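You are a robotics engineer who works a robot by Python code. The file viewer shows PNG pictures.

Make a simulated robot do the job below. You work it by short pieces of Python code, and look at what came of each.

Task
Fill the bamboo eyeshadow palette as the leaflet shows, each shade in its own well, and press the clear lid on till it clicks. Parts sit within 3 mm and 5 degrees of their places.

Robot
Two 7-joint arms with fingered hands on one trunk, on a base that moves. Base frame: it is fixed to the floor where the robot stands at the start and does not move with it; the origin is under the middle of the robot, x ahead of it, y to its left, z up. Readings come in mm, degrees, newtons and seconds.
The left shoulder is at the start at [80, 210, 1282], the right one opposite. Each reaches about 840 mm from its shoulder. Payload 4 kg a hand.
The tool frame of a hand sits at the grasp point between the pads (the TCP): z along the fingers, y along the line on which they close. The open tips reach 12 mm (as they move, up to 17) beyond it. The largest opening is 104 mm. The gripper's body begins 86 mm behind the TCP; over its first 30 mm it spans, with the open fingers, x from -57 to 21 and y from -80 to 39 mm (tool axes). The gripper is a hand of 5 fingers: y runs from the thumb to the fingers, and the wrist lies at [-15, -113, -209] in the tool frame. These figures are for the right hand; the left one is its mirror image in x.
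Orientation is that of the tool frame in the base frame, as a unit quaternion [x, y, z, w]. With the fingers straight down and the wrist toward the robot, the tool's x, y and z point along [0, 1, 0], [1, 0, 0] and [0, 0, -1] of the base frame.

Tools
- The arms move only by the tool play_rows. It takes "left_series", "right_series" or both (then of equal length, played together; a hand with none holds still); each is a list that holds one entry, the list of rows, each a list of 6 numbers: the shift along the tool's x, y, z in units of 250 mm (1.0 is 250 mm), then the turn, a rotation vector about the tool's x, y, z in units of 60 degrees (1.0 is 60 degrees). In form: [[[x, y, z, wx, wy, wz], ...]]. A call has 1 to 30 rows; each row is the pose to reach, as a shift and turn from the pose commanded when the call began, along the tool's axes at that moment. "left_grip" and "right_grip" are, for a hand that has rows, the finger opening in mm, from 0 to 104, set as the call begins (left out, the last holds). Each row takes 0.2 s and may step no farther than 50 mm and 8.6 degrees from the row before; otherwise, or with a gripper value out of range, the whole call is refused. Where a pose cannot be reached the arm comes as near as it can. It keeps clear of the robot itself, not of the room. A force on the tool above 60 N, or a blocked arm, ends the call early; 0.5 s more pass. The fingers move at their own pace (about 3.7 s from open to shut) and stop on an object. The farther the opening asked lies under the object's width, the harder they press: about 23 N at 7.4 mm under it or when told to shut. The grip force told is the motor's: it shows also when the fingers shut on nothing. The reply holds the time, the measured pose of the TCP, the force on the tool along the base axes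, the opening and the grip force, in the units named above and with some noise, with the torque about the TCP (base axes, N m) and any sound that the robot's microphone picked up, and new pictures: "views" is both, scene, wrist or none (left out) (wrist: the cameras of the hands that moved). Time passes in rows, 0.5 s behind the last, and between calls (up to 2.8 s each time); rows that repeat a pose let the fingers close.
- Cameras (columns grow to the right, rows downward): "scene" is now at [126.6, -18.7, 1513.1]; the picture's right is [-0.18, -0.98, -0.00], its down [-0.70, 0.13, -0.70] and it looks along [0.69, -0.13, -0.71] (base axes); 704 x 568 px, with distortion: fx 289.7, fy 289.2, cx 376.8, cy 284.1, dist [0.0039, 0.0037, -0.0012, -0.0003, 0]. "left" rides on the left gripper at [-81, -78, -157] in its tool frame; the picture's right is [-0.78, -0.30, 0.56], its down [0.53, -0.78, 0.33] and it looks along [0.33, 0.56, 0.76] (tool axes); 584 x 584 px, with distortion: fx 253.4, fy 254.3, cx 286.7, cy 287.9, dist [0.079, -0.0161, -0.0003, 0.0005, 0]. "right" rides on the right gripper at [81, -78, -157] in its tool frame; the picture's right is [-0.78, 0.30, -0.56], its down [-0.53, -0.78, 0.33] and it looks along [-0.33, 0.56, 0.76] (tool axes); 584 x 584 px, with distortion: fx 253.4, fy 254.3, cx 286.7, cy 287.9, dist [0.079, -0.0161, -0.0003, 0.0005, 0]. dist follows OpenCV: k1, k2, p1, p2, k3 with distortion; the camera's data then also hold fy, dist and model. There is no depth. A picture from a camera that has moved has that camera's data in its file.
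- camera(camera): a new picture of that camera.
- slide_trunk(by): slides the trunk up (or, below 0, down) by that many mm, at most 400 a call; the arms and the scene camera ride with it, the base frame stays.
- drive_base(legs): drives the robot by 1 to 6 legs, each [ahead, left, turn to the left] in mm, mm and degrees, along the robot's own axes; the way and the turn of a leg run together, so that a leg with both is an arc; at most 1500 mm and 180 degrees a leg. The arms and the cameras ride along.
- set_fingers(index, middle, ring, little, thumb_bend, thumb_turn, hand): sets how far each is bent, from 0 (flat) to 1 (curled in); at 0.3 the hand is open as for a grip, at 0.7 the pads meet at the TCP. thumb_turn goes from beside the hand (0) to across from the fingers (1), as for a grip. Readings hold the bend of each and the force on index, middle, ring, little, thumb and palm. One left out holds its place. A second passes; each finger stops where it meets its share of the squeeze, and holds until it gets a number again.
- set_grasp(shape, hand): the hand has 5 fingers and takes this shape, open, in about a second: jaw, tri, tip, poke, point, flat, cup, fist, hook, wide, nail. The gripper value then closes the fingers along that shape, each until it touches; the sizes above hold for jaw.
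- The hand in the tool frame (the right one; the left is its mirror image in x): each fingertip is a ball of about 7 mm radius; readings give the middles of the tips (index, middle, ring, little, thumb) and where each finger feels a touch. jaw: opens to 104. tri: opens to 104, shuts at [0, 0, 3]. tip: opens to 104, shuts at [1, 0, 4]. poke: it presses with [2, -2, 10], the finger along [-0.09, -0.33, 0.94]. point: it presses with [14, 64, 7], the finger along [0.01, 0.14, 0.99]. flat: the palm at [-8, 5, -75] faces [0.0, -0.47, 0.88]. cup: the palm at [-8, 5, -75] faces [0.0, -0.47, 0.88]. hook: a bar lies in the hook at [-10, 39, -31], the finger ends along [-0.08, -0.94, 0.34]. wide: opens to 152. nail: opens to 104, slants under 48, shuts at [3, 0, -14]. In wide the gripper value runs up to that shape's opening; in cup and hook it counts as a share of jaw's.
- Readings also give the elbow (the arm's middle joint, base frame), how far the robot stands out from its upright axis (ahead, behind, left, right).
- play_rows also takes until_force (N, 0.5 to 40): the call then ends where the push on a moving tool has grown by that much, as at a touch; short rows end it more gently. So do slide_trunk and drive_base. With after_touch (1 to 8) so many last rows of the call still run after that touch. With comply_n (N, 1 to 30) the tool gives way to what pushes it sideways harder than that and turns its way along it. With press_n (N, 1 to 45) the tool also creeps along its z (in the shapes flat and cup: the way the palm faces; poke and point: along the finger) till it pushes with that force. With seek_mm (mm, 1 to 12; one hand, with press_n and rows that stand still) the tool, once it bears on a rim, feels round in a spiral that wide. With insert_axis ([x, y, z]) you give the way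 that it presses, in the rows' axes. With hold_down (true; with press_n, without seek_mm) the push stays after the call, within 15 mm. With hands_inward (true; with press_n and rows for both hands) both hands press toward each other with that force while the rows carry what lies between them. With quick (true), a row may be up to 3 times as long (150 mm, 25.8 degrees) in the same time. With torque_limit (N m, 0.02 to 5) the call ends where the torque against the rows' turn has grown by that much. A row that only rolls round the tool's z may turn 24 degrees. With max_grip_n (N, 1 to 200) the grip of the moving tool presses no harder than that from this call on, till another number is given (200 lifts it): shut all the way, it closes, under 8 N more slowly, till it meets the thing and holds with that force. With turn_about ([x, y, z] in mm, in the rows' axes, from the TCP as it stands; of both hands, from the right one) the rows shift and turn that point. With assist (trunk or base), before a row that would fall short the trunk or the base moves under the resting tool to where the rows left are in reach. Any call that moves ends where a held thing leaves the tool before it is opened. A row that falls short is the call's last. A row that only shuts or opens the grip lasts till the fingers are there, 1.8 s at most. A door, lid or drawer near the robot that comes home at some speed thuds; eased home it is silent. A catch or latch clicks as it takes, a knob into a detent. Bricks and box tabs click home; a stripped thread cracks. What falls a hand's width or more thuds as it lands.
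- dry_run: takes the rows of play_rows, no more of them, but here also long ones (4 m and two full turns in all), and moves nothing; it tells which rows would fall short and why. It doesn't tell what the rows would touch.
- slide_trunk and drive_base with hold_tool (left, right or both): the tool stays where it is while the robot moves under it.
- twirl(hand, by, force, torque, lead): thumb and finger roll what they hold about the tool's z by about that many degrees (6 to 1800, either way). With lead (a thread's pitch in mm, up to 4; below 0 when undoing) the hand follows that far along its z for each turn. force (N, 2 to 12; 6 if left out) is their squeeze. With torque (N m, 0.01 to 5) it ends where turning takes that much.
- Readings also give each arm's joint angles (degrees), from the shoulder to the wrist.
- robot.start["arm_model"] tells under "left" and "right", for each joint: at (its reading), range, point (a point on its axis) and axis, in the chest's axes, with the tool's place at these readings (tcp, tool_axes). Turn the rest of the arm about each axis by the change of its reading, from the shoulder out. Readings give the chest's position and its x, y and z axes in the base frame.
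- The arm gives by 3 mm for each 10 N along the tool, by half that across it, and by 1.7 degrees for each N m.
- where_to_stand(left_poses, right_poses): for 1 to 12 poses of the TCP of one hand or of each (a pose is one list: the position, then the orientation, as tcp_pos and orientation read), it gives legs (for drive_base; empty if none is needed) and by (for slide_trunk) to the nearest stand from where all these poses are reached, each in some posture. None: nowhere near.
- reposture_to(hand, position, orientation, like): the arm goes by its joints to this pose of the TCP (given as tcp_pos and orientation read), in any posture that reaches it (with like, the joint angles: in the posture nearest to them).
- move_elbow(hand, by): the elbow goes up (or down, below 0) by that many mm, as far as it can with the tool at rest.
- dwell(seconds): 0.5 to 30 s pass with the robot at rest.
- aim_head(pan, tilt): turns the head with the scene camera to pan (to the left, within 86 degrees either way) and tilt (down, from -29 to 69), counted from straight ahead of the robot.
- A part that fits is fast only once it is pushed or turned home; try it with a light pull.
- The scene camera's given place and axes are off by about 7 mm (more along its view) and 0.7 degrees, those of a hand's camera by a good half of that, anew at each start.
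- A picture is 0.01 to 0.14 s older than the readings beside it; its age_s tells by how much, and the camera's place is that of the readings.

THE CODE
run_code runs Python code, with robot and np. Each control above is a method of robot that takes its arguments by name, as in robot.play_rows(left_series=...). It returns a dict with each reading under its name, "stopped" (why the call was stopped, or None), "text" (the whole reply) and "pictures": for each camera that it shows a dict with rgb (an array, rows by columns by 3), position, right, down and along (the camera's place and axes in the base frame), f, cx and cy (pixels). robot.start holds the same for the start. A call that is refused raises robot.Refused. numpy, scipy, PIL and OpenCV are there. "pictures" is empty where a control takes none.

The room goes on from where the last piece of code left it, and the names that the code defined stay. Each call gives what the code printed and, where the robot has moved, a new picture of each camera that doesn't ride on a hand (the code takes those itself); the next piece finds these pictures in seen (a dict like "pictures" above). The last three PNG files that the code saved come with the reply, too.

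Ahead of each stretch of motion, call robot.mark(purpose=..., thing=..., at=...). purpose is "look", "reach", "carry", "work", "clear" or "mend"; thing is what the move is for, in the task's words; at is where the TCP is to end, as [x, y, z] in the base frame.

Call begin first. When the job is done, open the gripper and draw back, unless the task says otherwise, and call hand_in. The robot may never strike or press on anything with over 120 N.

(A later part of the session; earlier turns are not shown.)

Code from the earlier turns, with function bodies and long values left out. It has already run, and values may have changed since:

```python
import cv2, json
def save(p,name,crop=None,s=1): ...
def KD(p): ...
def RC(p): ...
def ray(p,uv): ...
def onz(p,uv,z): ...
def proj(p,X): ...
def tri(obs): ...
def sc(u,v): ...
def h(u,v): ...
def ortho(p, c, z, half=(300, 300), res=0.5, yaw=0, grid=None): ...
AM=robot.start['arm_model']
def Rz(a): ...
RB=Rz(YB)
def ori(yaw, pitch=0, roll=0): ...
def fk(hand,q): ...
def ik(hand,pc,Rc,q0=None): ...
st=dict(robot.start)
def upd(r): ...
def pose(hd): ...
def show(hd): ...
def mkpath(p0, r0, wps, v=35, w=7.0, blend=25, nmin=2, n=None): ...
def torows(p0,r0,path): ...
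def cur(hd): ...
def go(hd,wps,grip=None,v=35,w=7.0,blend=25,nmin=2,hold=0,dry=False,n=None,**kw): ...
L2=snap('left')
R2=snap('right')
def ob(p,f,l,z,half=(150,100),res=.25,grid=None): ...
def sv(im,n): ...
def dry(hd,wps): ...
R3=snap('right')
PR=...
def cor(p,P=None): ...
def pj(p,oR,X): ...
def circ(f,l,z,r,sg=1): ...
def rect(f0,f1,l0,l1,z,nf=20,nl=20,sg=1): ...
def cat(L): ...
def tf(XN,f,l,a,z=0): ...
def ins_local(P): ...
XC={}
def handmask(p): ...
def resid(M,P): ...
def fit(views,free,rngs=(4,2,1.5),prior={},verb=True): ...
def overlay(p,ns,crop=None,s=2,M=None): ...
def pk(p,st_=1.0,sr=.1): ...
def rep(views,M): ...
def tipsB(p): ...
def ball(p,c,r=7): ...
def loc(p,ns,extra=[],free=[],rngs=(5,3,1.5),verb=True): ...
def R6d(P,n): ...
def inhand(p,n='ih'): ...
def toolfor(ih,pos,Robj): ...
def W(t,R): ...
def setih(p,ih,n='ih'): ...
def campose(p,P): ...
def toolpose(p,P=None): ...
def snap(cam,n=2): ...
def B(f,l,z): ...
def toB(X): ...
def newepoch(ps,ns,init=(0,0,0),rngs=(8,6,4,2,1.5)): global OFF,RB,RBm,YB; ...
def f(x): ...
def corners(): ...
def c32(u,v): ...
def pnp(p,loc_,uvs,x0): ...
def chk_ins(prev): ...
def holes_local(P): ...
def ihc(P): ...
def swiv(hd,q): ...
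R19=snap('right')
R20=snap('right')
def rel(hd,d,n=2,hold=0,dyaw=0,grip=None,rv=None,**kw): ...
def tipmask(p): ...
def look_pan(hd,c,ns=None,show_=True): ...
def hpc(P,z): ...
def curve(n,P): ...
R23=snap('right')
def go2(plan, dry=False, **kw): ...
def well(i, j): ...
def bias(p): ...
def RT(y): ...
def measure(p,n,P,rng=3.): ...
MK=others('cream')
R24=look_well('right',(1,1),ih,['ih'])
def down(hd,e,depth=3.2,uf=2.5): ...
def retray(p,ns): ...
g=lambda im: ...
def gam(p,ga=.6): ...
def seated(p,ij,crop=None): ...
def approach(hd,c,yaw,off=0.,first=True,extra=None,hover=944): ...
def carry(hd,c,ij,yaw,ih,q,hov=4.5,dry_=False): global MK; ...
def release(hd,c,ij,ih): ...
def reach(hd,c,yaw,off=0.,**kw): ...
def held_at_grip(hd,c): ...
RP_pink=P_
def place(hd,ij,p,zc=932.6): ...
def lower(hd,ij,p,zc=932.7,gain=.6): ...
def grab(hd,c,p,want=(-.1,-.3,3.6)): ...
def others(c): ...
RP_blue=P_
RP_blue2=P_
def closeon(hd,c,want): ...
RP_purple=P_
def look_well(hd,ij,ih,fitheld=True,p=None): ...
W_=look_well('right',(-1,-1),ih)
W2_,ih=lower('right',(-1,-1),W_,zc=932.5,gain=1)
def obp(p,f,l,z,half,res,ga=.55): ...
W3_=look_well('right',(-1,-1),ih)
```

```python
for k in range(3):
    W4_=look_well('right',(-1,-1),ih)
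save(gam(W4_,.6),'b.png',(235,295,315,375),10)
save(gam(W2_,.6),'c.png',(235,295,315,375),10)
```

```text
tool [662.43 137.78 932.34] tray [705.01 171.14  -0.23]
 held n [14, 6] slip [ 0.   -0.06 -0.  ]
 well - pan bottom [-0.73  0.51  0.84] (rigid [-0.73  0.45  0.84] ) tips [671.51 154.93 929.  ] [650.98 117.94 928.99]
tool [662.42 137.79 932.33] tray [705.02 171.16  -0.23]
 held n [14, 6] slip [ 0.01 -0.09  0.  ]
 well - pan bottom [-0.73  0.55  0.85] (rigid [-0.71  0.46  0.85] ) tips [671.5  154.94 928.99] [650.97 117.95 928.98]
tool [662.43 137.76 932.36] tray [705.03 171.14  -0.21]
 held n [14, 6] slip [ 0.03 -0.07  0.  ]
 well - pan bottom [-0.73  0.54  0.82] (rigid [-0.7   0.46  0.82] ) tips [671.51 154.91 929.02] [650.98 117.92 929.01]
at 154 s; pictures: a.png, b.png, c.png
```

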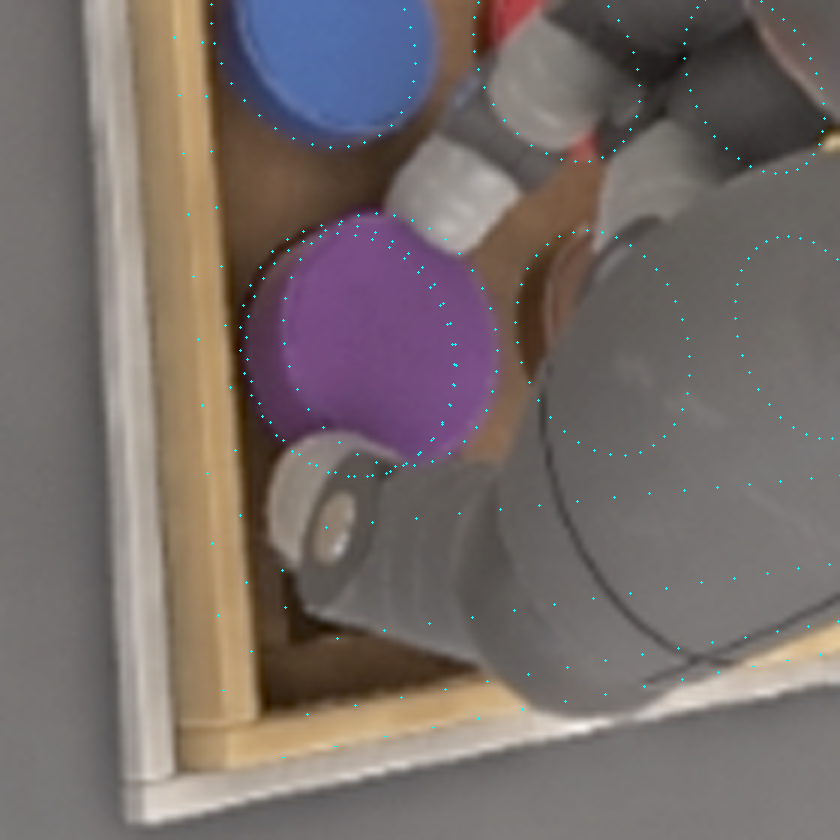

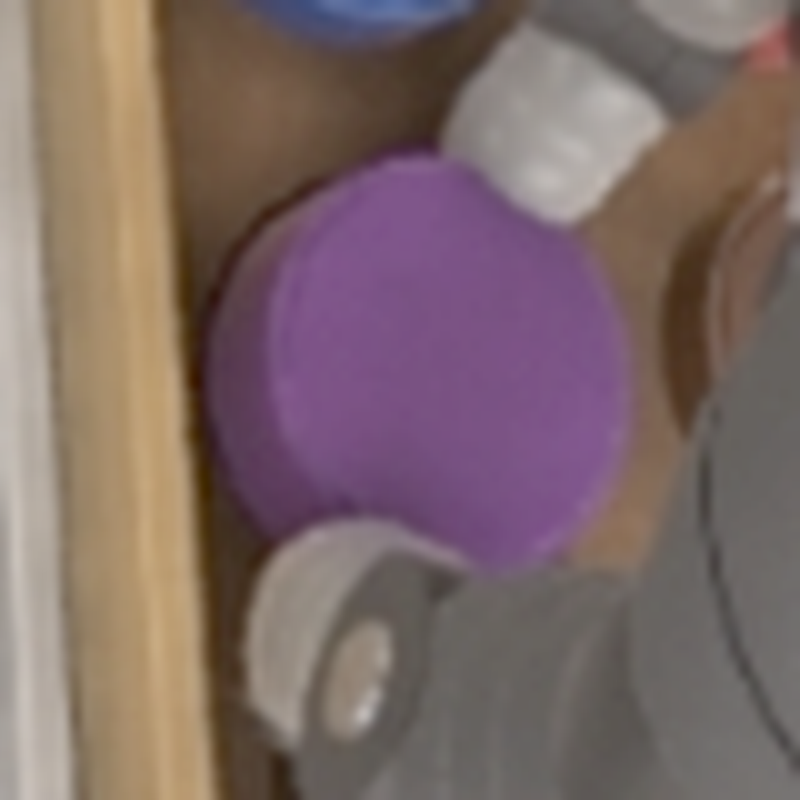

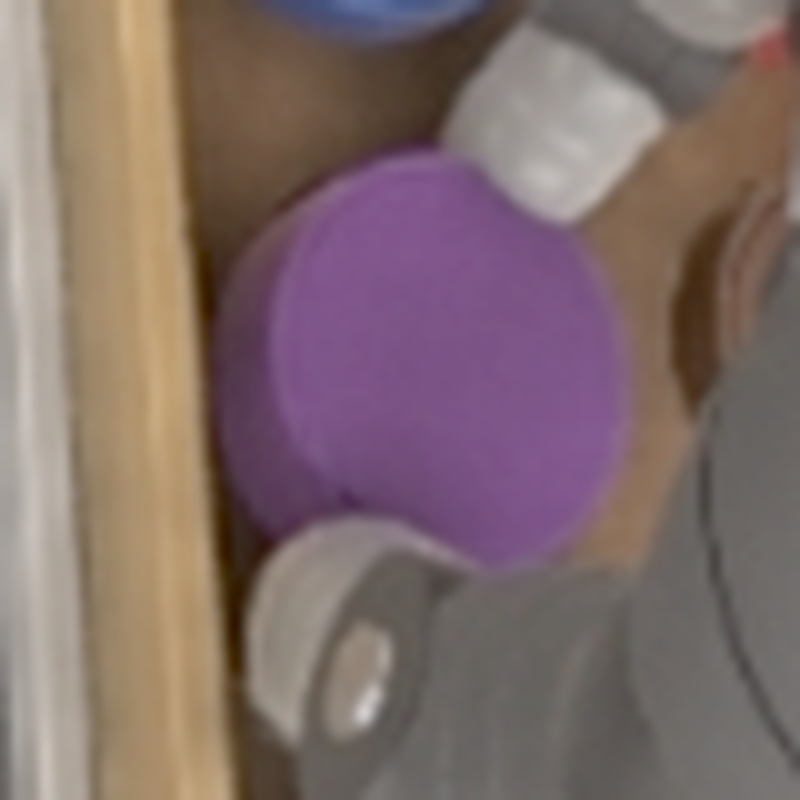

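```python
RS_purple=release('right','purple',(-1,-1),ih)
save(gam(RS_purple,.6),'b.png',(215,275,355,415),6)
```

```text
right t 155.5 B [660.83 138.11 929.9 ] ypr [60.    0.21 -0.1 ] F [-0.3, 0.4, 1.0] w 34.7 gf 0.1 ff [0.7, 0.0, 0.0, 0.1, 0.5, 0.0] stop None
  tips [0.0, 22.6, 4.3] [0.2, -27.6, 3.2] M [0.01, 0.0, 0.03]
  > right_mean force: [-0.01, -0.02, 1.03]
  > right_touch: [[3.2, 25.0, 12.3], -, -, -, [3.2, -31.1, 11.7]]
tool [662.15 137.9  932.33] tray [705.06 171.19  -0.23]
 well - pan bottom [-0.4   0.4   0.86] (rigid [-0.4   0.4   0.86] ) tips [673.43 157.47 927.96] [648.19 114.08 929.2 ]
n 16 med 0.107 hf=661.56(0.48) hl=137.32(0.33) hz=924.89(1.03) hp=-2.32(4.16) hr=-1.62(3.42)
well [661.49 137.45 920.78]
at 155 s; pictures: scene, a.png, seat.png, b.png
```

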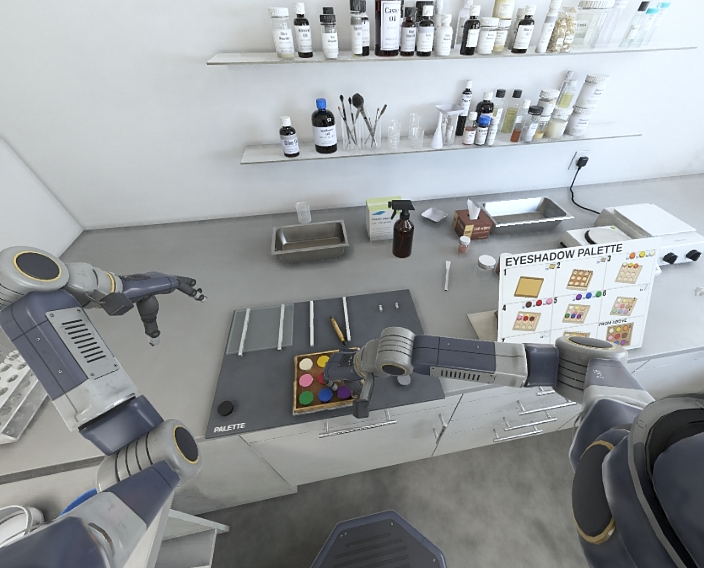

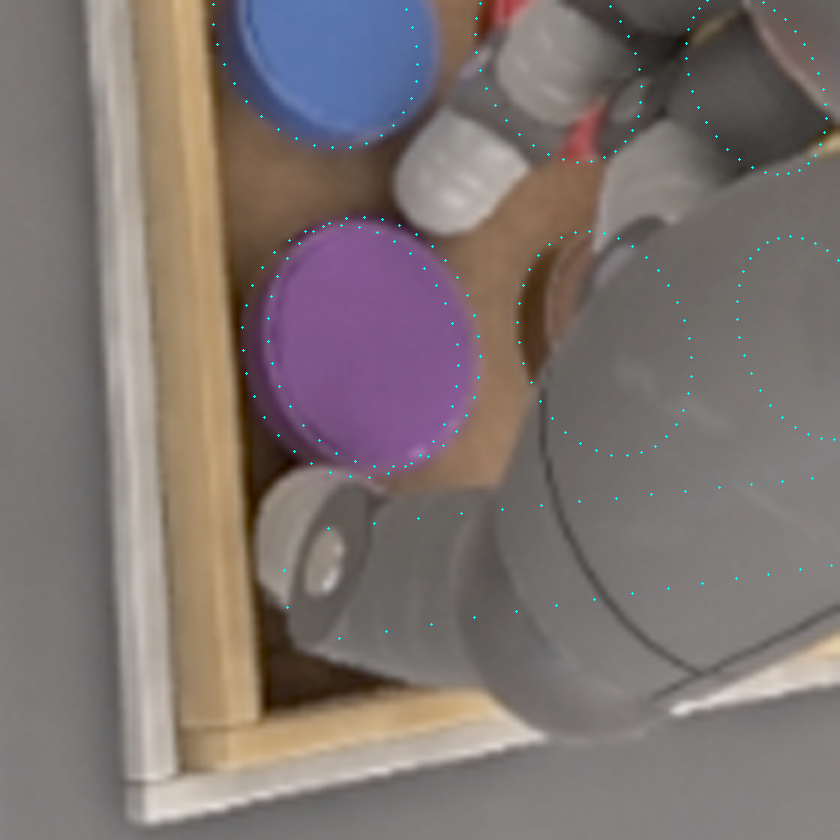

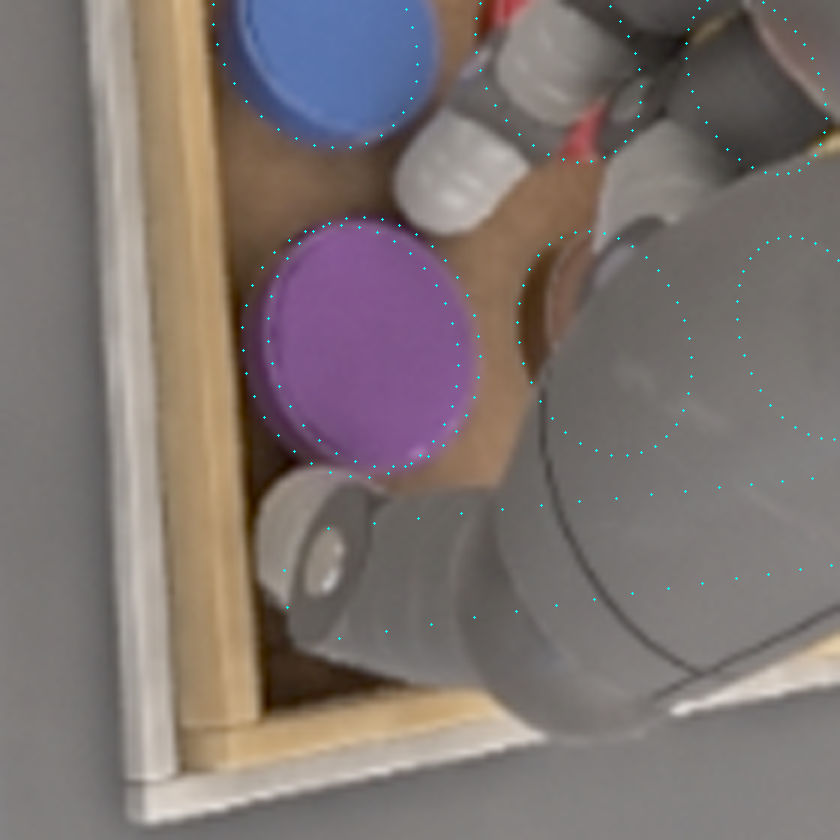

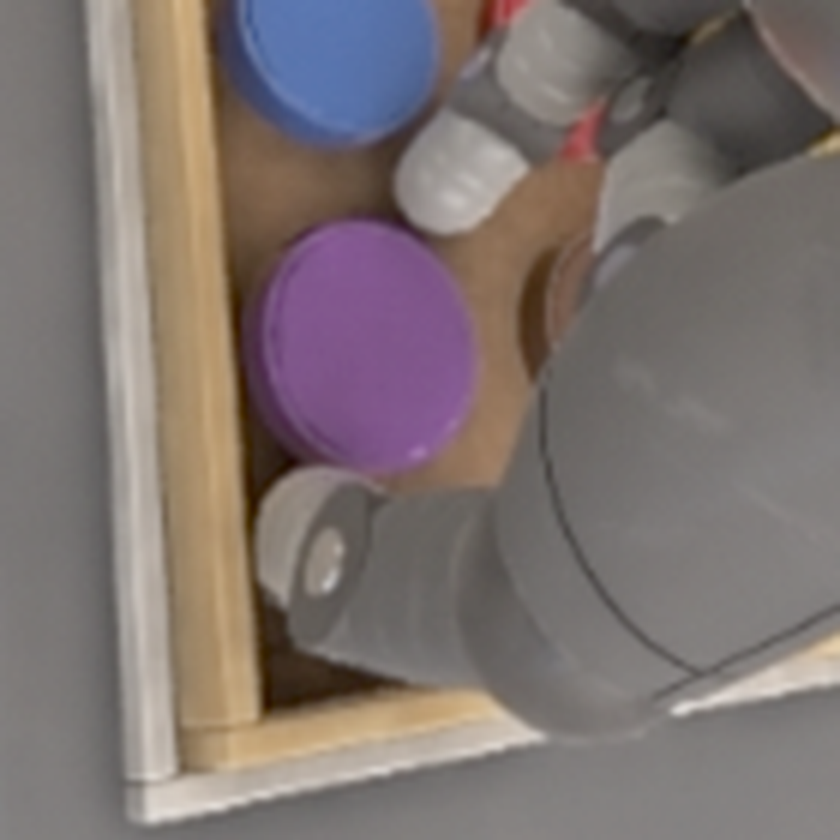

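```python
names=[k for k,v in globals().items() if isinstance(v,dict) and 'rgb' in v and 'cam' in v and 'E' in v]
for k in names:
    p=globals()[k]
    try:
        oR=campose(p,PR);uv=pj(p,oR,np.array([[844,142,918.],[887,346,925]]))
        print(k,p['cam'],p['id'],'p%d_0'%p['id'] in PR,oR[0].round(0),uv.round(0).tolist(),p.get('g'))
    except Exception as e: print(k,'ERR',e)
```

```text
p right 113 True [ 552.  105. 1091.] [[402.0, 325.0], [386.0, 191.0]] None
q right 100 True [ 650.  367. 1096.] [[424.0, 768.0], [391.0, 393.0]] None
S0 scene 0 True [ 104.   25. 1524.] [[381.0, 252.0], [325.0, 236.0]] None
L0 left 1 True [ 470.  239. 1377.] [[484.0, 160.0], [359.0, 191.0]] None
Rr0 right 2 True [ 457. -146. 1308.] [[195.0, 134.0], [139.0, 30.0]] None
S1 scene 3 False [ 104.   26. 1523.] [[381.0, 252.0], [325.0, 236.0]] None
R1 right 4 True [ 366.  128. 1264.] [[316.0, 220.0], [272.0, 134.0]] None
S2 scene 5 False [ 346.  127. 1583.] [[339.0, 327.0], [265.0, 324.0]] None
L2 left 6 True [ 764.  198. 1436.] [[477.0, 335.0], [352.0, 362.0]] None
R2 right 7 True [ 628.  131. 1323.] [[186.0, 264.0], [67.0, 156.0]] None
R3 right 8 True [ 745.  145. 1219.] [[72.0, 296.0], [-1000.0, -1000.0]] None
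S3 scene 9 False [ 346.  128. 1584.] [[339.0, 327.0], [265.0, 324.0]] None
L3 left 10 True [ 764.  199. 1437.] [[478.0, 335.0], [353.0, 362.0]] None
R4 right 14 True [ 859.   96. 1113.] [[48.0, 523.0], [-1000.0, -1000.0]] None
S4 scene 15 False [ 346.  128. 1583.] [[339.0, 327.0], [265.0, 324.0]] None
L4 left 13 False [ 764.  199. 1437.] [[477.0, 335.0], [352.0, 362.0]] None
R5 right 16 True [ 836.   67. 1071.] [[-1000.0, -1000.0], [-1000.0, -1000.0]] None
R6 right 17 True [ 837.   65. 1064.] [[-1000.0, -1000.0], [-1000.0, -1000.0]] None
R7 right 18 True [ 836.   65. 1064.] [[-1000.0, -1000.0], [-1000.0, -1000.0]] None
R8 right 19 True [ 836.   65. 1063.] [[-1000.0, -1000.0], [-1000.0, -1000.0]] None
R9 right 20 True [ 836.   65. 1110.] [[-87.0, 617.0], [-1000.0, -1000.0]] None
S9 scene 21 False [ 346.  128. 1583.] [[339.0, 327.0], [265.0, 324.0]] None
R10 right 22 True [ 651.   61. 1099.] [[371.0, 398.0], [405.0, 263.0]] False
S10 scene 23 True [ 358.  113. 1583.] [[336.0, 330.0], [261.0, 327.0]] False
L10 left 24 True [ 774.  189. 1436.] [[477.0, 343.0], [351.0, 368.0]] False
R11 right 25 True [ 684.   59. 1093.] [[399.0, 391.0], [432.0, 244.0]] False
S11 scene 26 True [ 356.  115. 1583.] [[337.0, 330.0], [262.0, 326.0]] False
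L11 left 27 True [ 774.  190. 1437.] [[477.0, 343.0], [351.0, 368.0]] False
R12 right 28 True [ 652.   77. 1093.] [[430.0, 422.0], [449.0, 259.0]] None
R13 right 29 True [ 654.   77. 1091.] [[435.0, 432.0], [456.0, 265.0]] None
R14 right 30 True [ 654.   77. 1086.] [[441.0, 431.0], [461.0, 262.0]] None
R15 right 31 True [ 653.   78. 1085.] [[443.0, 433.0], [462.0, 263.0]] None
L15 left 32 True [ 773.  190. 1437.] [[477.0, 343.0], [351.0, 368.0]] None
R16 right 33 True [ 653.   78. 1085.] [[443.0, 433.0], [462.0, 263.0]] None
R17 right 34 True [ 653.   77. 1080.] [[449.0, 431.0], [466.0, 260.0]] None
R18 right 35 True [ 616.  106. 1134.] [[342.0, 354.0], [348.0, 218.0]] False
L18 left 36 True [ 775.  188. 1437.] [[476.0, 344.0], [350.0, 368.0]] False
S18 scene 37 True [ 357.  111. 1584.] [[336.0, 331.0], [261.0, 327.0]] False
R19 right 38 True [ 834.  158. 1105.] [[135.0, 391.0], [-1000.0, -1000.0]] None
S19 scene 39 False [ 358.  111. 1583.] [[336.0, 331.0], [261.0, 327.0]] None
R20 right 40 True [ 822.  178. 1083.] [[188.0, 375.0], [-1000.0, -1000.0]] None
R21 right 41 True [ 831.  155. 1083.] [[138.0, 383.0], [-1000.0, -1000.0]] None
R22 right 42 True [ 831.  156. 1083.] [[139.0, 382.0], [-1000.0, -1000.0]] None
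R23 right 43 True [ 830.  155. 1105.] [[134.0, 383.0], [-1000.0, -1000.0]] None
R24 right 47 True [ 743.  335. 1096.] [[299.0, 226.0], [4.0, 149.0]] None
L24 left 45 False [ 682.  418. 1263.] [[452.0, 151.0], [345.0, 265.0]] None
R25 right 48 True [ 744.  335. 1091.] [[302.0, 222.0], [-2.0, 141.0]] None
L25 left 49 False [ 683.  418. 1263.] [[454.0, 151.0], [347.0, 266.0]] None
R26 right 50 True [ 742.  333. 1091.] [[300.0, 221.0], [-6.0, 138.0]] None
R27 right 51 True [ 744.  334. 1091.] [[301.0, 223.0], [-5.0, 141.0]] None
R28 right 52 True [ 744.  334. 1091.] [[301.0, 223.0], [-4.0, 141.0]] None
R29 right 53 True [ 744.  335. 1091.] [[302.0, 223.0], [-2.0, 141.0]] None
P_ right 108 True [ 572.  282. 1104.] [[433.0, 687.0], [431.0, 388.0]] None
G_ right 110 True [ 572.  281. 1084.] [[462.0, 710.0], [449.0, 387.0]] None
W_ right 112 True [ 551.  106. 1097.] [[398.0, 327.0], [384.0, 194.0]] None
W2_ right 113 True [ 552.  105. 1091.] [[402.0, 325.0], [386.0, 191.0]] None
E_ right 107 True [ 551.  150. 1091.] [[414.0, 363.0], [394.0, 216.0]] None
RP_pink right 67 True [ 551.   76. 1101.] [[328.0, 200.0], [269.0, 55.0]] None
RP_brown right 80 True [ 545.  -14. 1102.] [[257.0, 102.0], [167.0, -72.0]] None
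RP_blue right 93 True [ 650.  367. 1101.] [[416.0, 761.0], [386.0, 393.0]] None
RG_blue right 95 True [ 650.  367. 1086.] [[440.0, 783.0], [401.0, 394.0]] None
RP_blue2 right 97 True [ 639.  342. 1120.] [[391.0, 675.0], [371.0, 369.0]] None
W3_ right 114 True [ 554.  106. 1091.] [[402.0, 326.0], [386.0, 191.0]] None
RP_purple right 108 True [ 572.  282. 1104.] [[433.0, 687.0], [431.0, 388.0]] None
W4_ right 117 True [ 554.  106. 1091.] [[402.0, 326.0], [386.0, 191.0]] None
RS_purple right 118 True [ 554.  106. 1091.] [[402.0, 326.0], [387.0, 191.0]] None
at 155 s; pictures: none, as the robot has not moved
```

```python
def top(p,f,l,z,half=(60,70),res=.2,grid=10,g=.65,pts=None):
    Wd=int(2*half[0]/res);H=int(2*half[1]/res)
    ll=l-(np.arange(Wd)-Wd/2)*res;ff=f-(np.arange(H)-H/2)*res
    L_,F_=np.meshgrid(ll,ff);X=np.c_[F_.ravel(),L_.ravel(),np.full(L_.size,float(z))]
    uv=pj(p,campose(p,PR),X).astype(np.float32)
    im=cv2.remap(gam(p,g)['rgb'],uv[:,0].reshape(H,Wd),uv[:,1].reshape(H,Wd),cv2.INTER_CUBIC)
    if grid:
        o=im.copy();ls=np.arange(np.ceil((l-half[0])/grid)*grid,l+half[0],grid);fs=np.arange(np.ceil((f-half[1])/grid)*grid,f+half[1],grid)
        for a in ls: cv2.line(o,(int(round(Wd/2-(a-l)/res)),0),(int(round(Wd/2-(a-l)/res)),H),(0,255,255),1)
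        for a in fs: cv2.line(o,(0,int(round(H/2-(a-f)/res))),(Wd,int(round(H/2-(a-f)/res))),(0,255,255),1)
        im=cv2.addWeighted(im,.8,o,.2,0)
        for a in ls: cv2.putText(im,str(int(a)),(int(Wd/2-(a-l)/res)+2,12),0,.35,(255,255,0),1)
        for a in fs: cv2.putText(im,str(int(a)),(2,int(H/2-(a-f)/res)-2),0,.35,(255,255,0),1)
    if pts is not None:
        o_=campose(p,PR)[0]
        for X in np.array(pts,float).reshape(-1,3):
            Y=o_+(X-o_)*(z-o_[2])/(X[2]-o_[2]);cv2.circle(im,(int(round(Wd/2-(Y[1]-l)/res)),int(round(H/2-(Y[0]-f)/res))),1,(255,0,0),-1)
    return im
LN=snap('left');SN=snap('scene')
pk(LN);pk(SN)
sv(np.hstack([top(p,844,142,918,(40,70)) for p in (R19,R24,R20)]),'a.png')
sv(np.hstack([top(p,844,142,918,(40,70)) for p in (R3,RP_pink,LN)]),'b.png')
save(gam(LN,.7),'c.png',None,2)
```

```text
at 155 s; pictures: a.png, b.png, c.png
```

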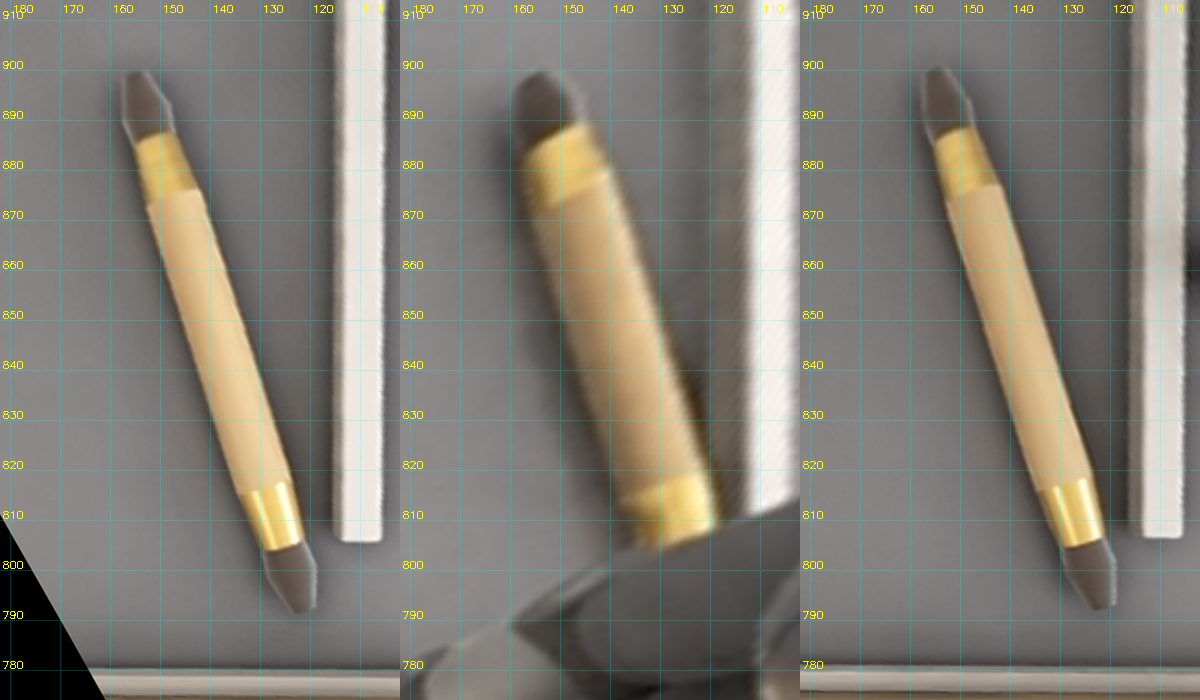

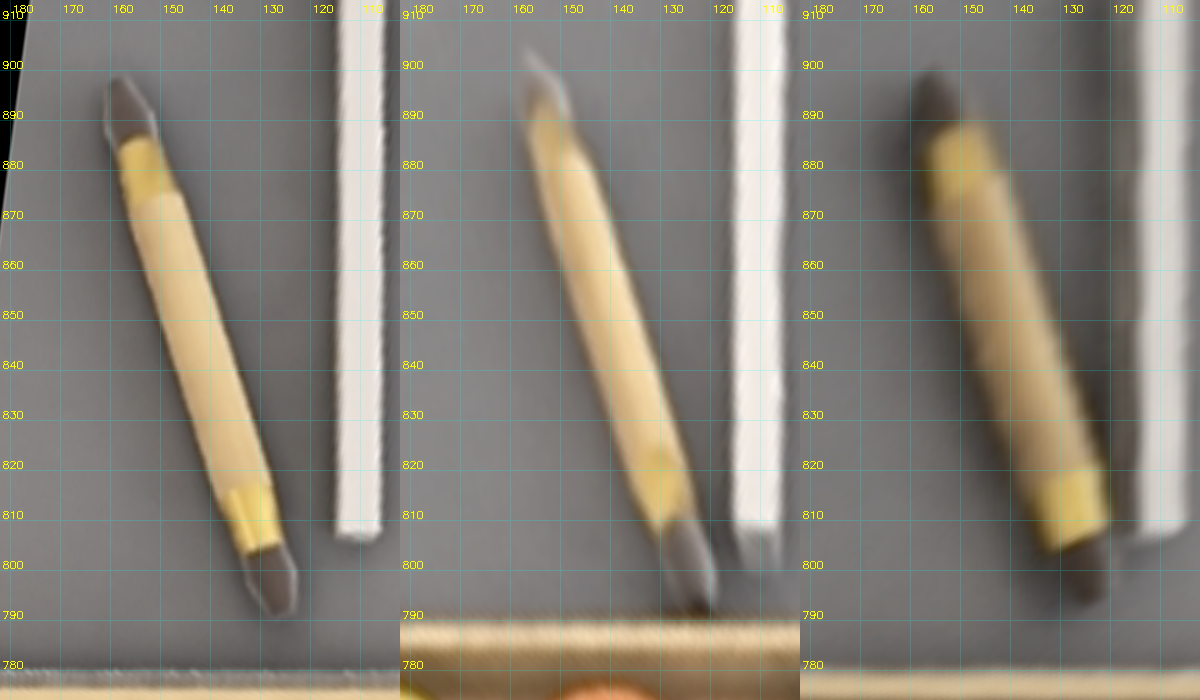

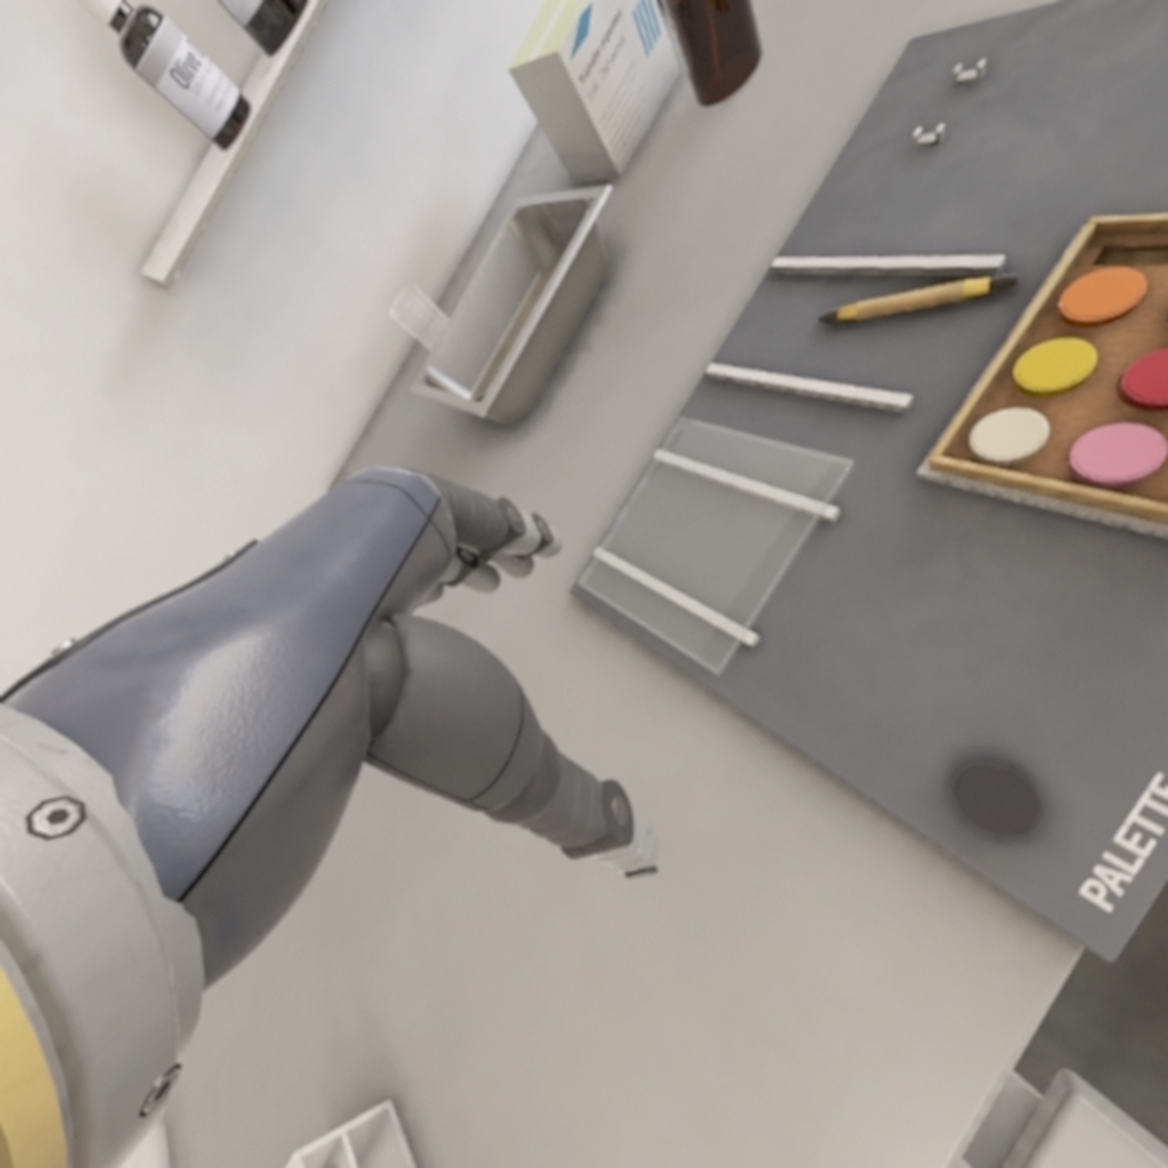

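```python
def cropat(p,X,m=15):
    uv=pj(p,campose(p,PR),np.array(X,float));a=np.maximum(uv.min(0)-m,0).astype(int);b=np.minimum(uv.max(0)+m,p['rgb'].shape[1::-1]).astype(int);return (a[0],a[1],b[0],b[1])
LC=[[810,260,922],[810,432,922],[962,260,922],[962,432,922]]
def stretch(p,crop,s):
    im=p['rgb'][crop[1]:crop[3],crop[0]:crop[2]].astype(float);lo,hi=np.percentile(im,(2,97));im=np.clip((im-lo)/(hi-lo),0,1)**.8*255
    return cv2.resize(im.astype(np.uint8),None,fx=s,fy=s,interpolation=cv2.INTER_CUBIC)
for p,n in((R24,'a.png'),(RP_blue2,'b.png'),(RP_purple,'c.png')):
    c=cropat(p,LC) if p is not R24 else (0,60,230,330);s=int(1100/max(c[2]-c[0],c[3]-c[1]));print(c,s);sv(stretch(p,c,s),n)
```

```text
(0, 60, 230, 330) 4
(np.int64(290), np.int64(274), np.int64(443), np.int64(500)) 4
(np.int64(365), np.int64(284), np.int64(497), np.int64(500)) 5
at 155 s; pictures: a.png, b.png, c.png
```

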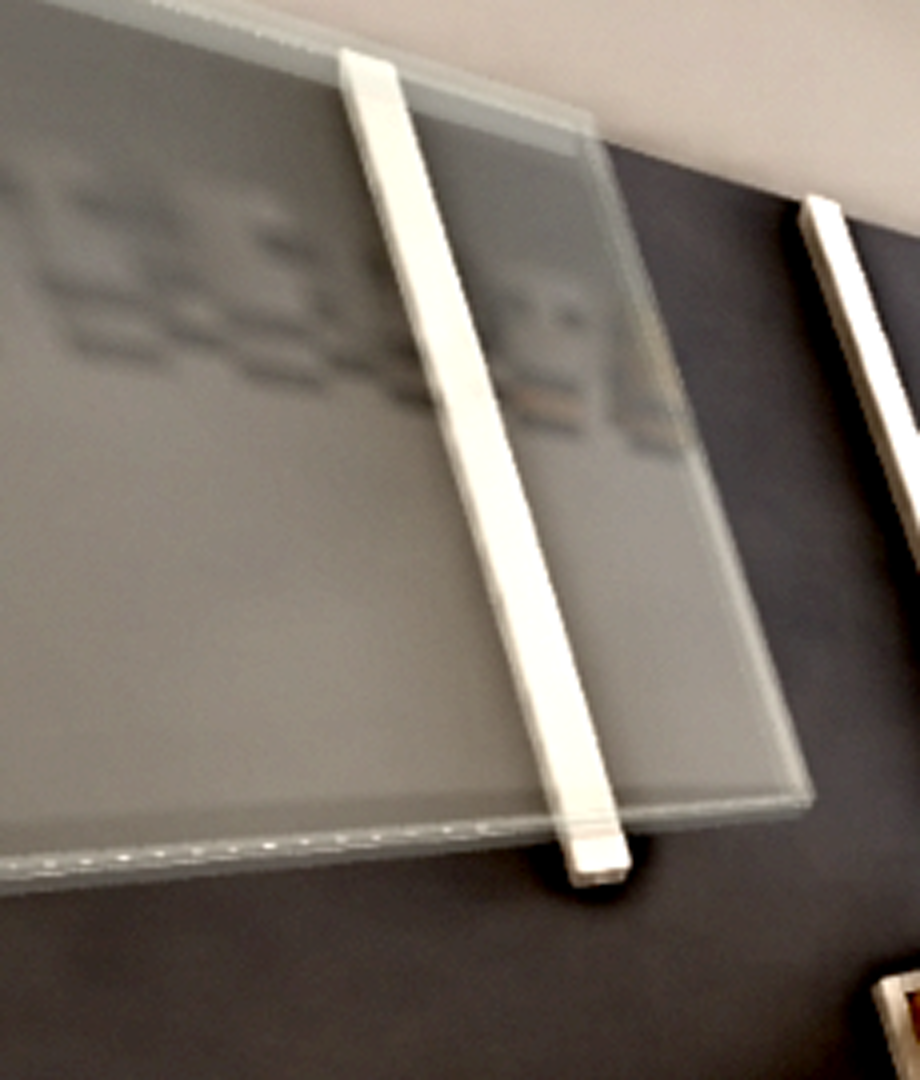

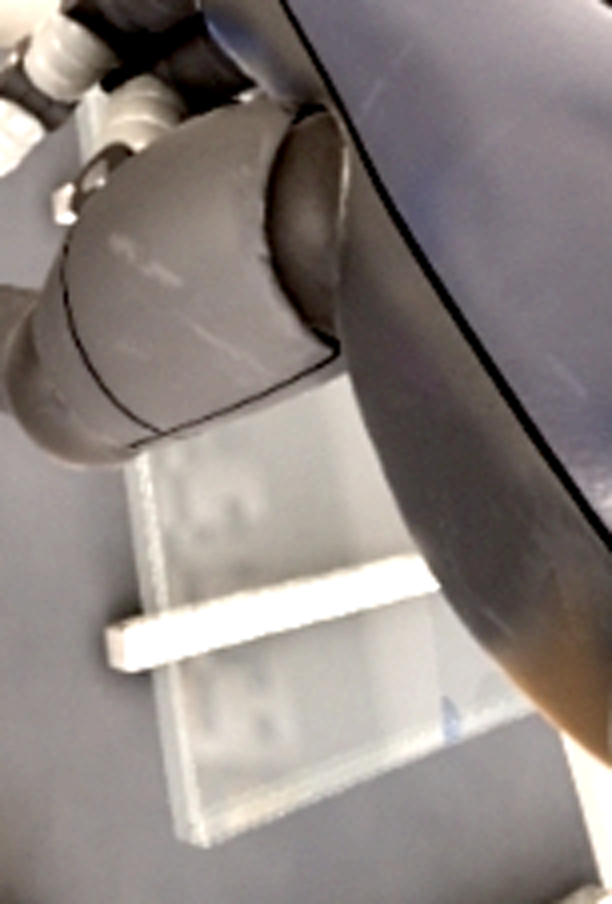

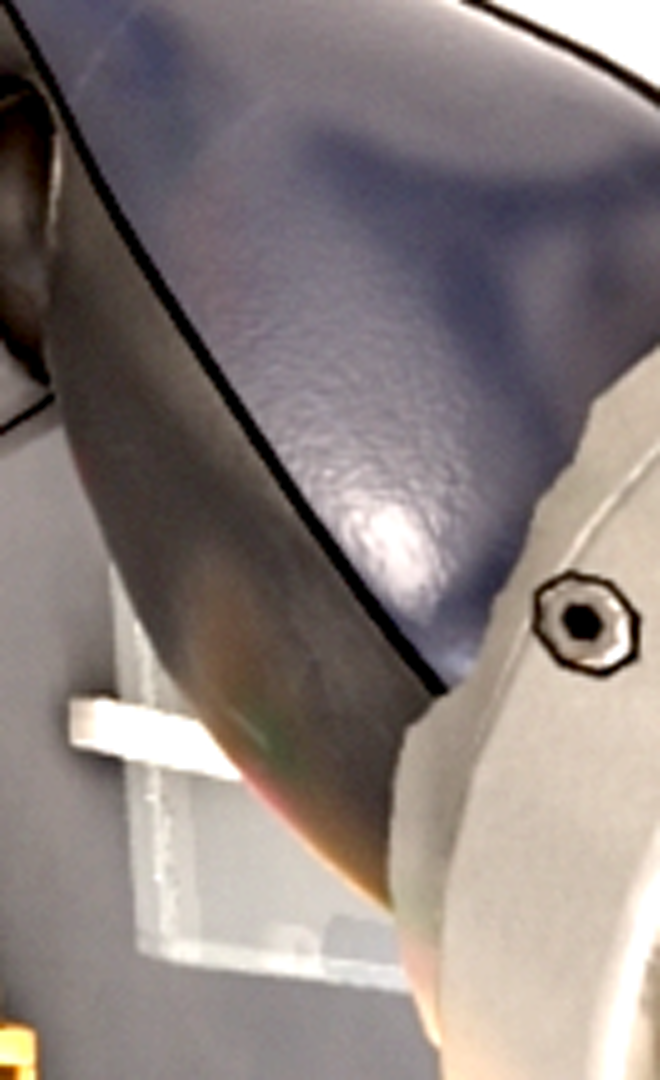

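```python
def st8(im,q=(1,99)):
    im=im.astype(float);m=im.sum(2)>0;lo,hi=np.percentile(im[m],q);return (np.clip((im-lo)/(hi-lo),0,1)*255).astype(np.uint8)
print([k for k in PR if not (k[0]=='p' and k[1].isdigit())]);print(MK, list(XC.keys()))
sv(np.vstack([np.hstack([top(p,825,280,919.8,(30,25),.12,10) for p in ps]) for ps in((R24,RP_blue2),(RP_purple,RP_blue))]),'a.png')
sv(np.hstack([top(p,887,346,919.8,(100,95),.35,20) for p in (L2,R2)]),'b.png')
sv(np.hstack([top(p,887,346,919.8,(100,95),.35,20) for p in (LN,RP_pink)]),'c.png')
```

```text
['zm', 'zp', 'rp', 'zi', 'rh', 'pit', 'ia', 'il', 'ir', 's0', 's1', 'sa', 'i0f', 'i0l', 'i0a', 'i1f', 'i1l', 'i1a', 'tf', 'tl', 'ta', 'zt', 'tha', 'thb', 'tw', 'zr', 'rw', 'rf0', 'rf1', 'r0', 'r1', 'r2', 'r3', 'ra', 'mf0', 'mf1', 'ml0', 'ml1', 'creamf', 'creaml', 'yellowf', 'yellowl', 'orangef', 'orangel', 'greenf', 'greenl', 'pinkf', 'pinkl', 'greyf', 'greyl', 'brownf', 'brownl', 'bluef', 'bluel', 'redf', 'redl', 'purplef', 'purplel', 'blackf', 'blackl', 'left0', 'left1', 'left2', 'left3', 'left4', 'left5', 'leftb', 'right0', 'right1', 'right2', 'right3', 'right4', 'right5', 'rightb', 'scene0', 'scene1', 'scene2', 'scene3', 'scene4', 'scene5', 'sceneb', 'ihf', 'ihl', 'ihz', 'iha', 'ihp', 'ihr', 'gf', 'gl', 'ga', 'tz', 'tp', 'tr', 'rpt', 'rpb', 'hp_', 'hf', 'hl', 'hz', 'ha', 'hp', 'hr']
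['grey', 'r0', 'r1'] ['ih']
at 155 s; pictures: a.png, b.png, c.png
```

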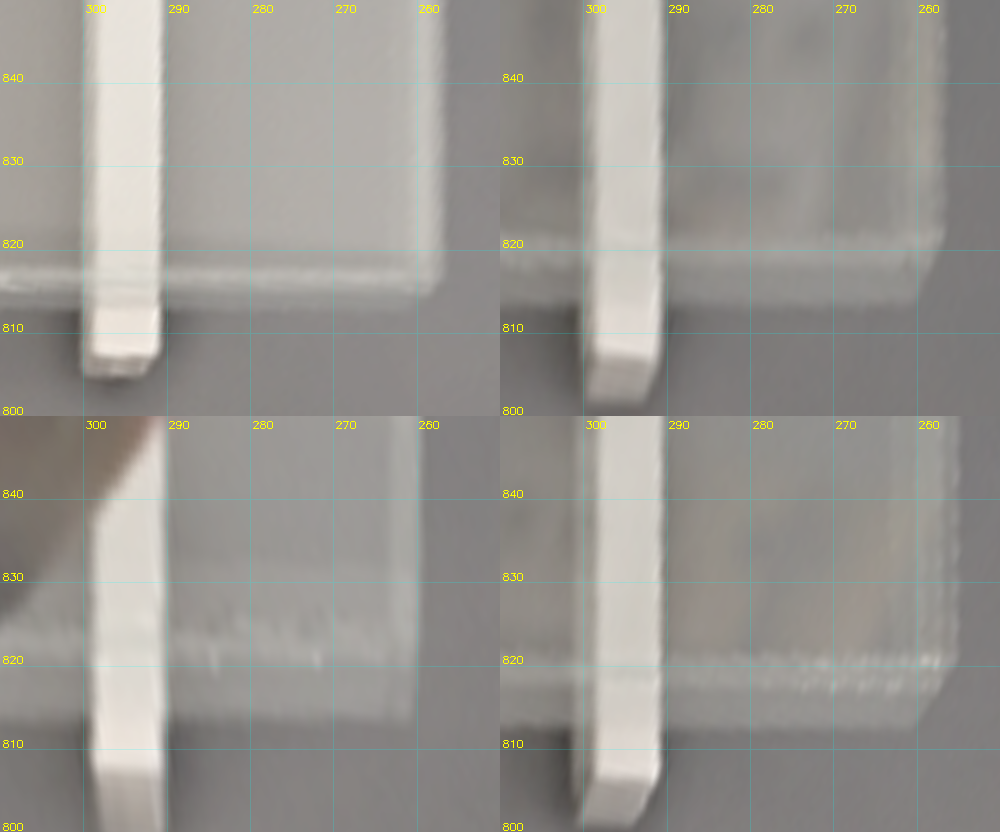

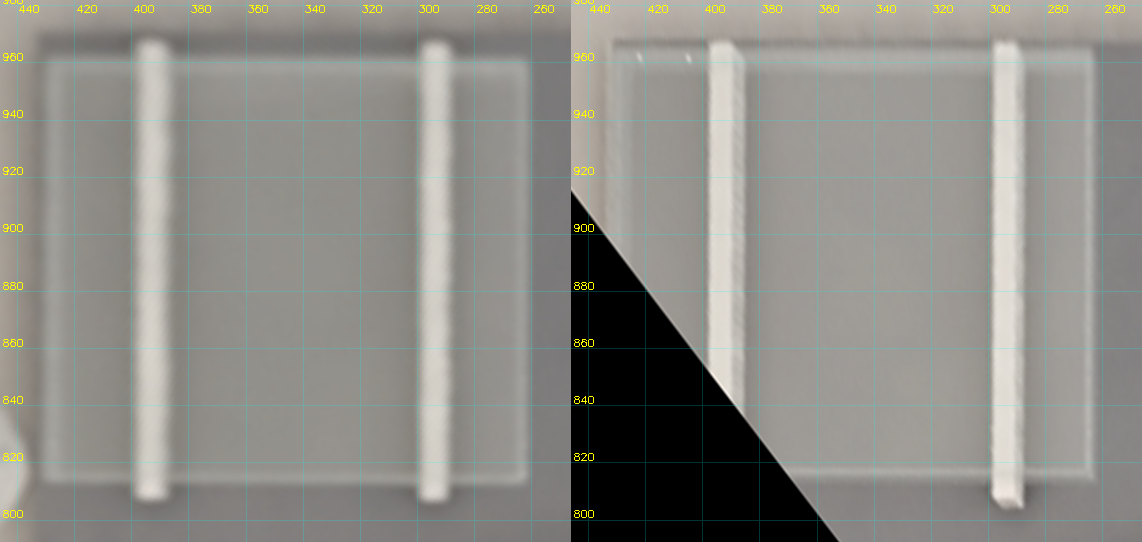

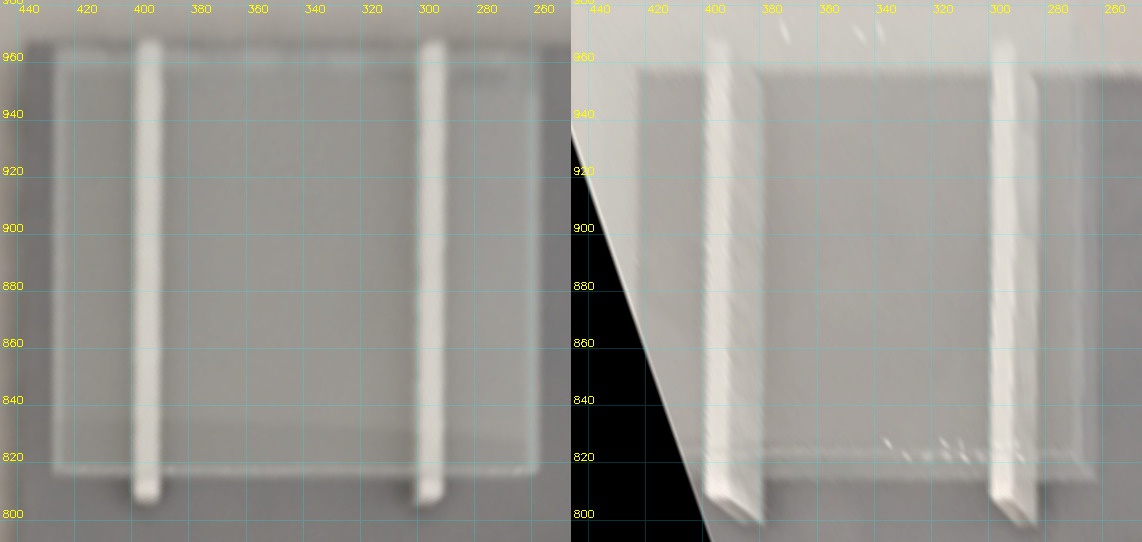

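```python
print(st['right_joints'] if 'right_joints' in st else [k for k in st if k.startswith('right')])
for j in robot.start['arm_model']['right']['joints'] if 'joints' in robot.start['arm_model']['right'] else []: print(j['range'])
dry('right',[(B(662,138,975),ori(62)),(B(845,139,960),ori(107)),(B(845,139,924),ori(107))])
dry('right',[(B(662,138,975),ori(62)),(B(845,139,960),ori(107)),(B(705,109,970),ori(90)),(B(705,109,940),ori(90))])
dry('left',[(B(845,139,960),ori(-73)),(B(845,139,924),ori(-73)),(B(705,109,970),ori(-90)),(B(705,109,940),ori(-90))])
```

```text
['right_tcp_pos', 'right_orientation', 'right_contact_force', 'right_moment', 'right_width', 'right_finger_force', 'right_shape', 'right_bend', 'right_finger forces', 'right_fingertips', 'right_joint angles', 'right_elbow', "right joints allow a turn about the tool's z of", 'right_mean force', 'right_touch']
right hand would fall short: row 3 (row 3: joint 4 at its end (1 is at the shoulder); short by 11.0 mm and 0.0 degrees; the last pose is in reach with the trunk moved by -50.0 mm; with assist the robot looks for a place from which the rows are in reach)
right fingertips at the last pose, as now bent (base frame): [[832.0, -136.0, 919.0], [838.0, -163.0, 980.0], [855.0, -167.0, 987.0], [866.0, -168.0, 992.0], [828.0, -187.0, 920.0]]
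every row is in reach
right fingertips at the last pose, as now bent (base frame): [[698.0, -114.0, 935.0], [695.0, -141.0, 996.0], [710.0, -150.0, 1003.0], [720.0, -154.0, 1008.0], [679.0, -161.0, 936.0]]
every row is in reach
left fingertips at the last pose, as now bent (base frame): [[661.0, -186.0, 938.0], [676.0, -193.0, 937.0], [692.0, -201.0, 941.0], [707.0, -203.0, 960.0], [710.0, -80.0, 939.0]]
at 155 s; pictures: scene
```

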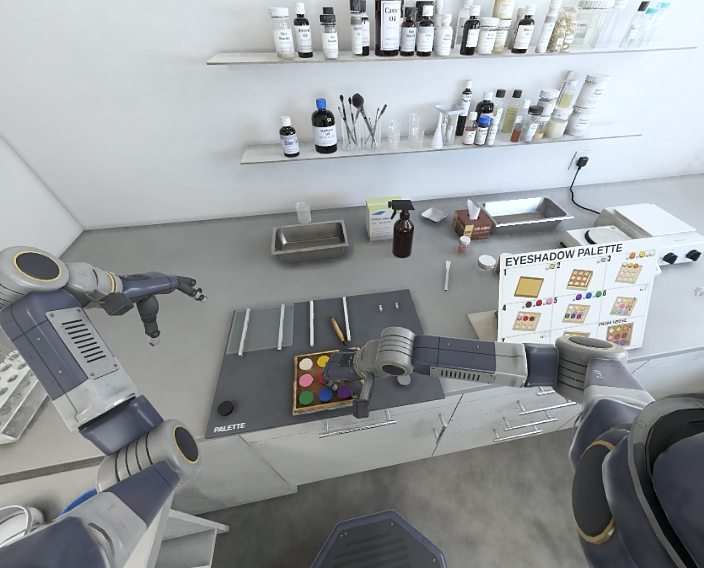

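```python
PROF=np.array([[0,5.5],[30.4,5.5],[30.5,5.0],[42.4,4.1],[42.5,3.7],[47.5,4.7],[56,2.0]])
def appl_pts(p,c,d,rings=True):
    o=campose(p,PR)[0];c=np.array(c,float);d=np.array(d,float)/np.linalg.norm(d);X=[]
    n=np.cross(d,o-c);n/=np.linalg.norm(n);u=np.cross(n,d)
    for s in np.arange(-56,56.1,2):
        r=np.interp(abs(s),*PROF.T);X+=[c+s*d+r*n,c+s*d-r*n]
    if rings:
        for s,r in((30.4,5.5),(42.4,4.1),(56,2)):
            for sg in(1,-1):
                for a in np.radians(np.arange(0,181,30) if s<50 else np.arange(0,360,60)): X.append(c+sg*s*d+r*(np.cos(a)*n+np.sin(a)*u))
    return np.array(X)
def dirv(a,e=0): a,e=np.radians([a,e]);return np.array([np.cos(a)*np.cos(e),np.sin(a)*np.cos(e),np.sin(e)])
AC=np.array([845.7,138.3,918.2]);AA=16.9
sv(np.hstack([top(p,845,140,918.2,(30,62),.15,10,pts=appl_pts(p,AC,dirv(AA))) for p in (R19,R23,R24)]),'a.png')
g=AC+20*dirv(AA);print(g,[PR[k] for k in('s0','s1','sa','ia','il','ir')],st['right_joint angles'],AM['right']['range'])
for ro in(-10,-14,-18):
    dry('right',[(B(662,138,975),ori(62)),(B(g[0]+10,g[1],960),ori(107,0,ro)),(B(g[0]+10,g[1],922),ori(107,0,ro)),(B(725,109,970),ori(90,0,ro)),(B(725,109,936),ori(90,0,ro-6))])
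```

```text
[864.84 144.11 918.2 ] [65.94816892594659, 78.66306252120705, 57.367024858607095, 65.15023556668716, 85.18914403812143, 65.21057170311433] [38.6, 53.9, -105.4, 98.0, 44.9, -46.1, 11.1] [[-107.0, 107.0], [-66.0, 124.0], [-147.0, 147.0], [2.0, 147.0], [-164.0, 164.0], [-115.0, 115.0], [-172.0, 172.0]]
every row is in reach
right fingertips at the last pose, as now bent (base frame): [[717.0, -122.0, 931.0], [699.0, -142.0, 992.0], [711.0, -151.0, 1004.0], [720.0, -154.0, 1011.0], [698.0, -169.0, 932.0]]
every row is in reach
right fingertips at the last pose, as now bent (base frame): [[718.0, -122.0, 931.0], [696.0, -141.0, 992.0], [707.0, -149.0, 1004.0], [715.0, -152.0, 1012.0], [698.0, -169.0, 932.0]]
every row is in reach
right fingertips at the last pose, as now bent (base frame): [[718.0, -122.0, 932.0], [692.0, -139.0, 991.0], [703.0, -147.0, 1004.0], [710.0, -150.0, 1013.0], [698.0, -169.0, 932.0]]
at 155 s; pictures: scene, a.png
```

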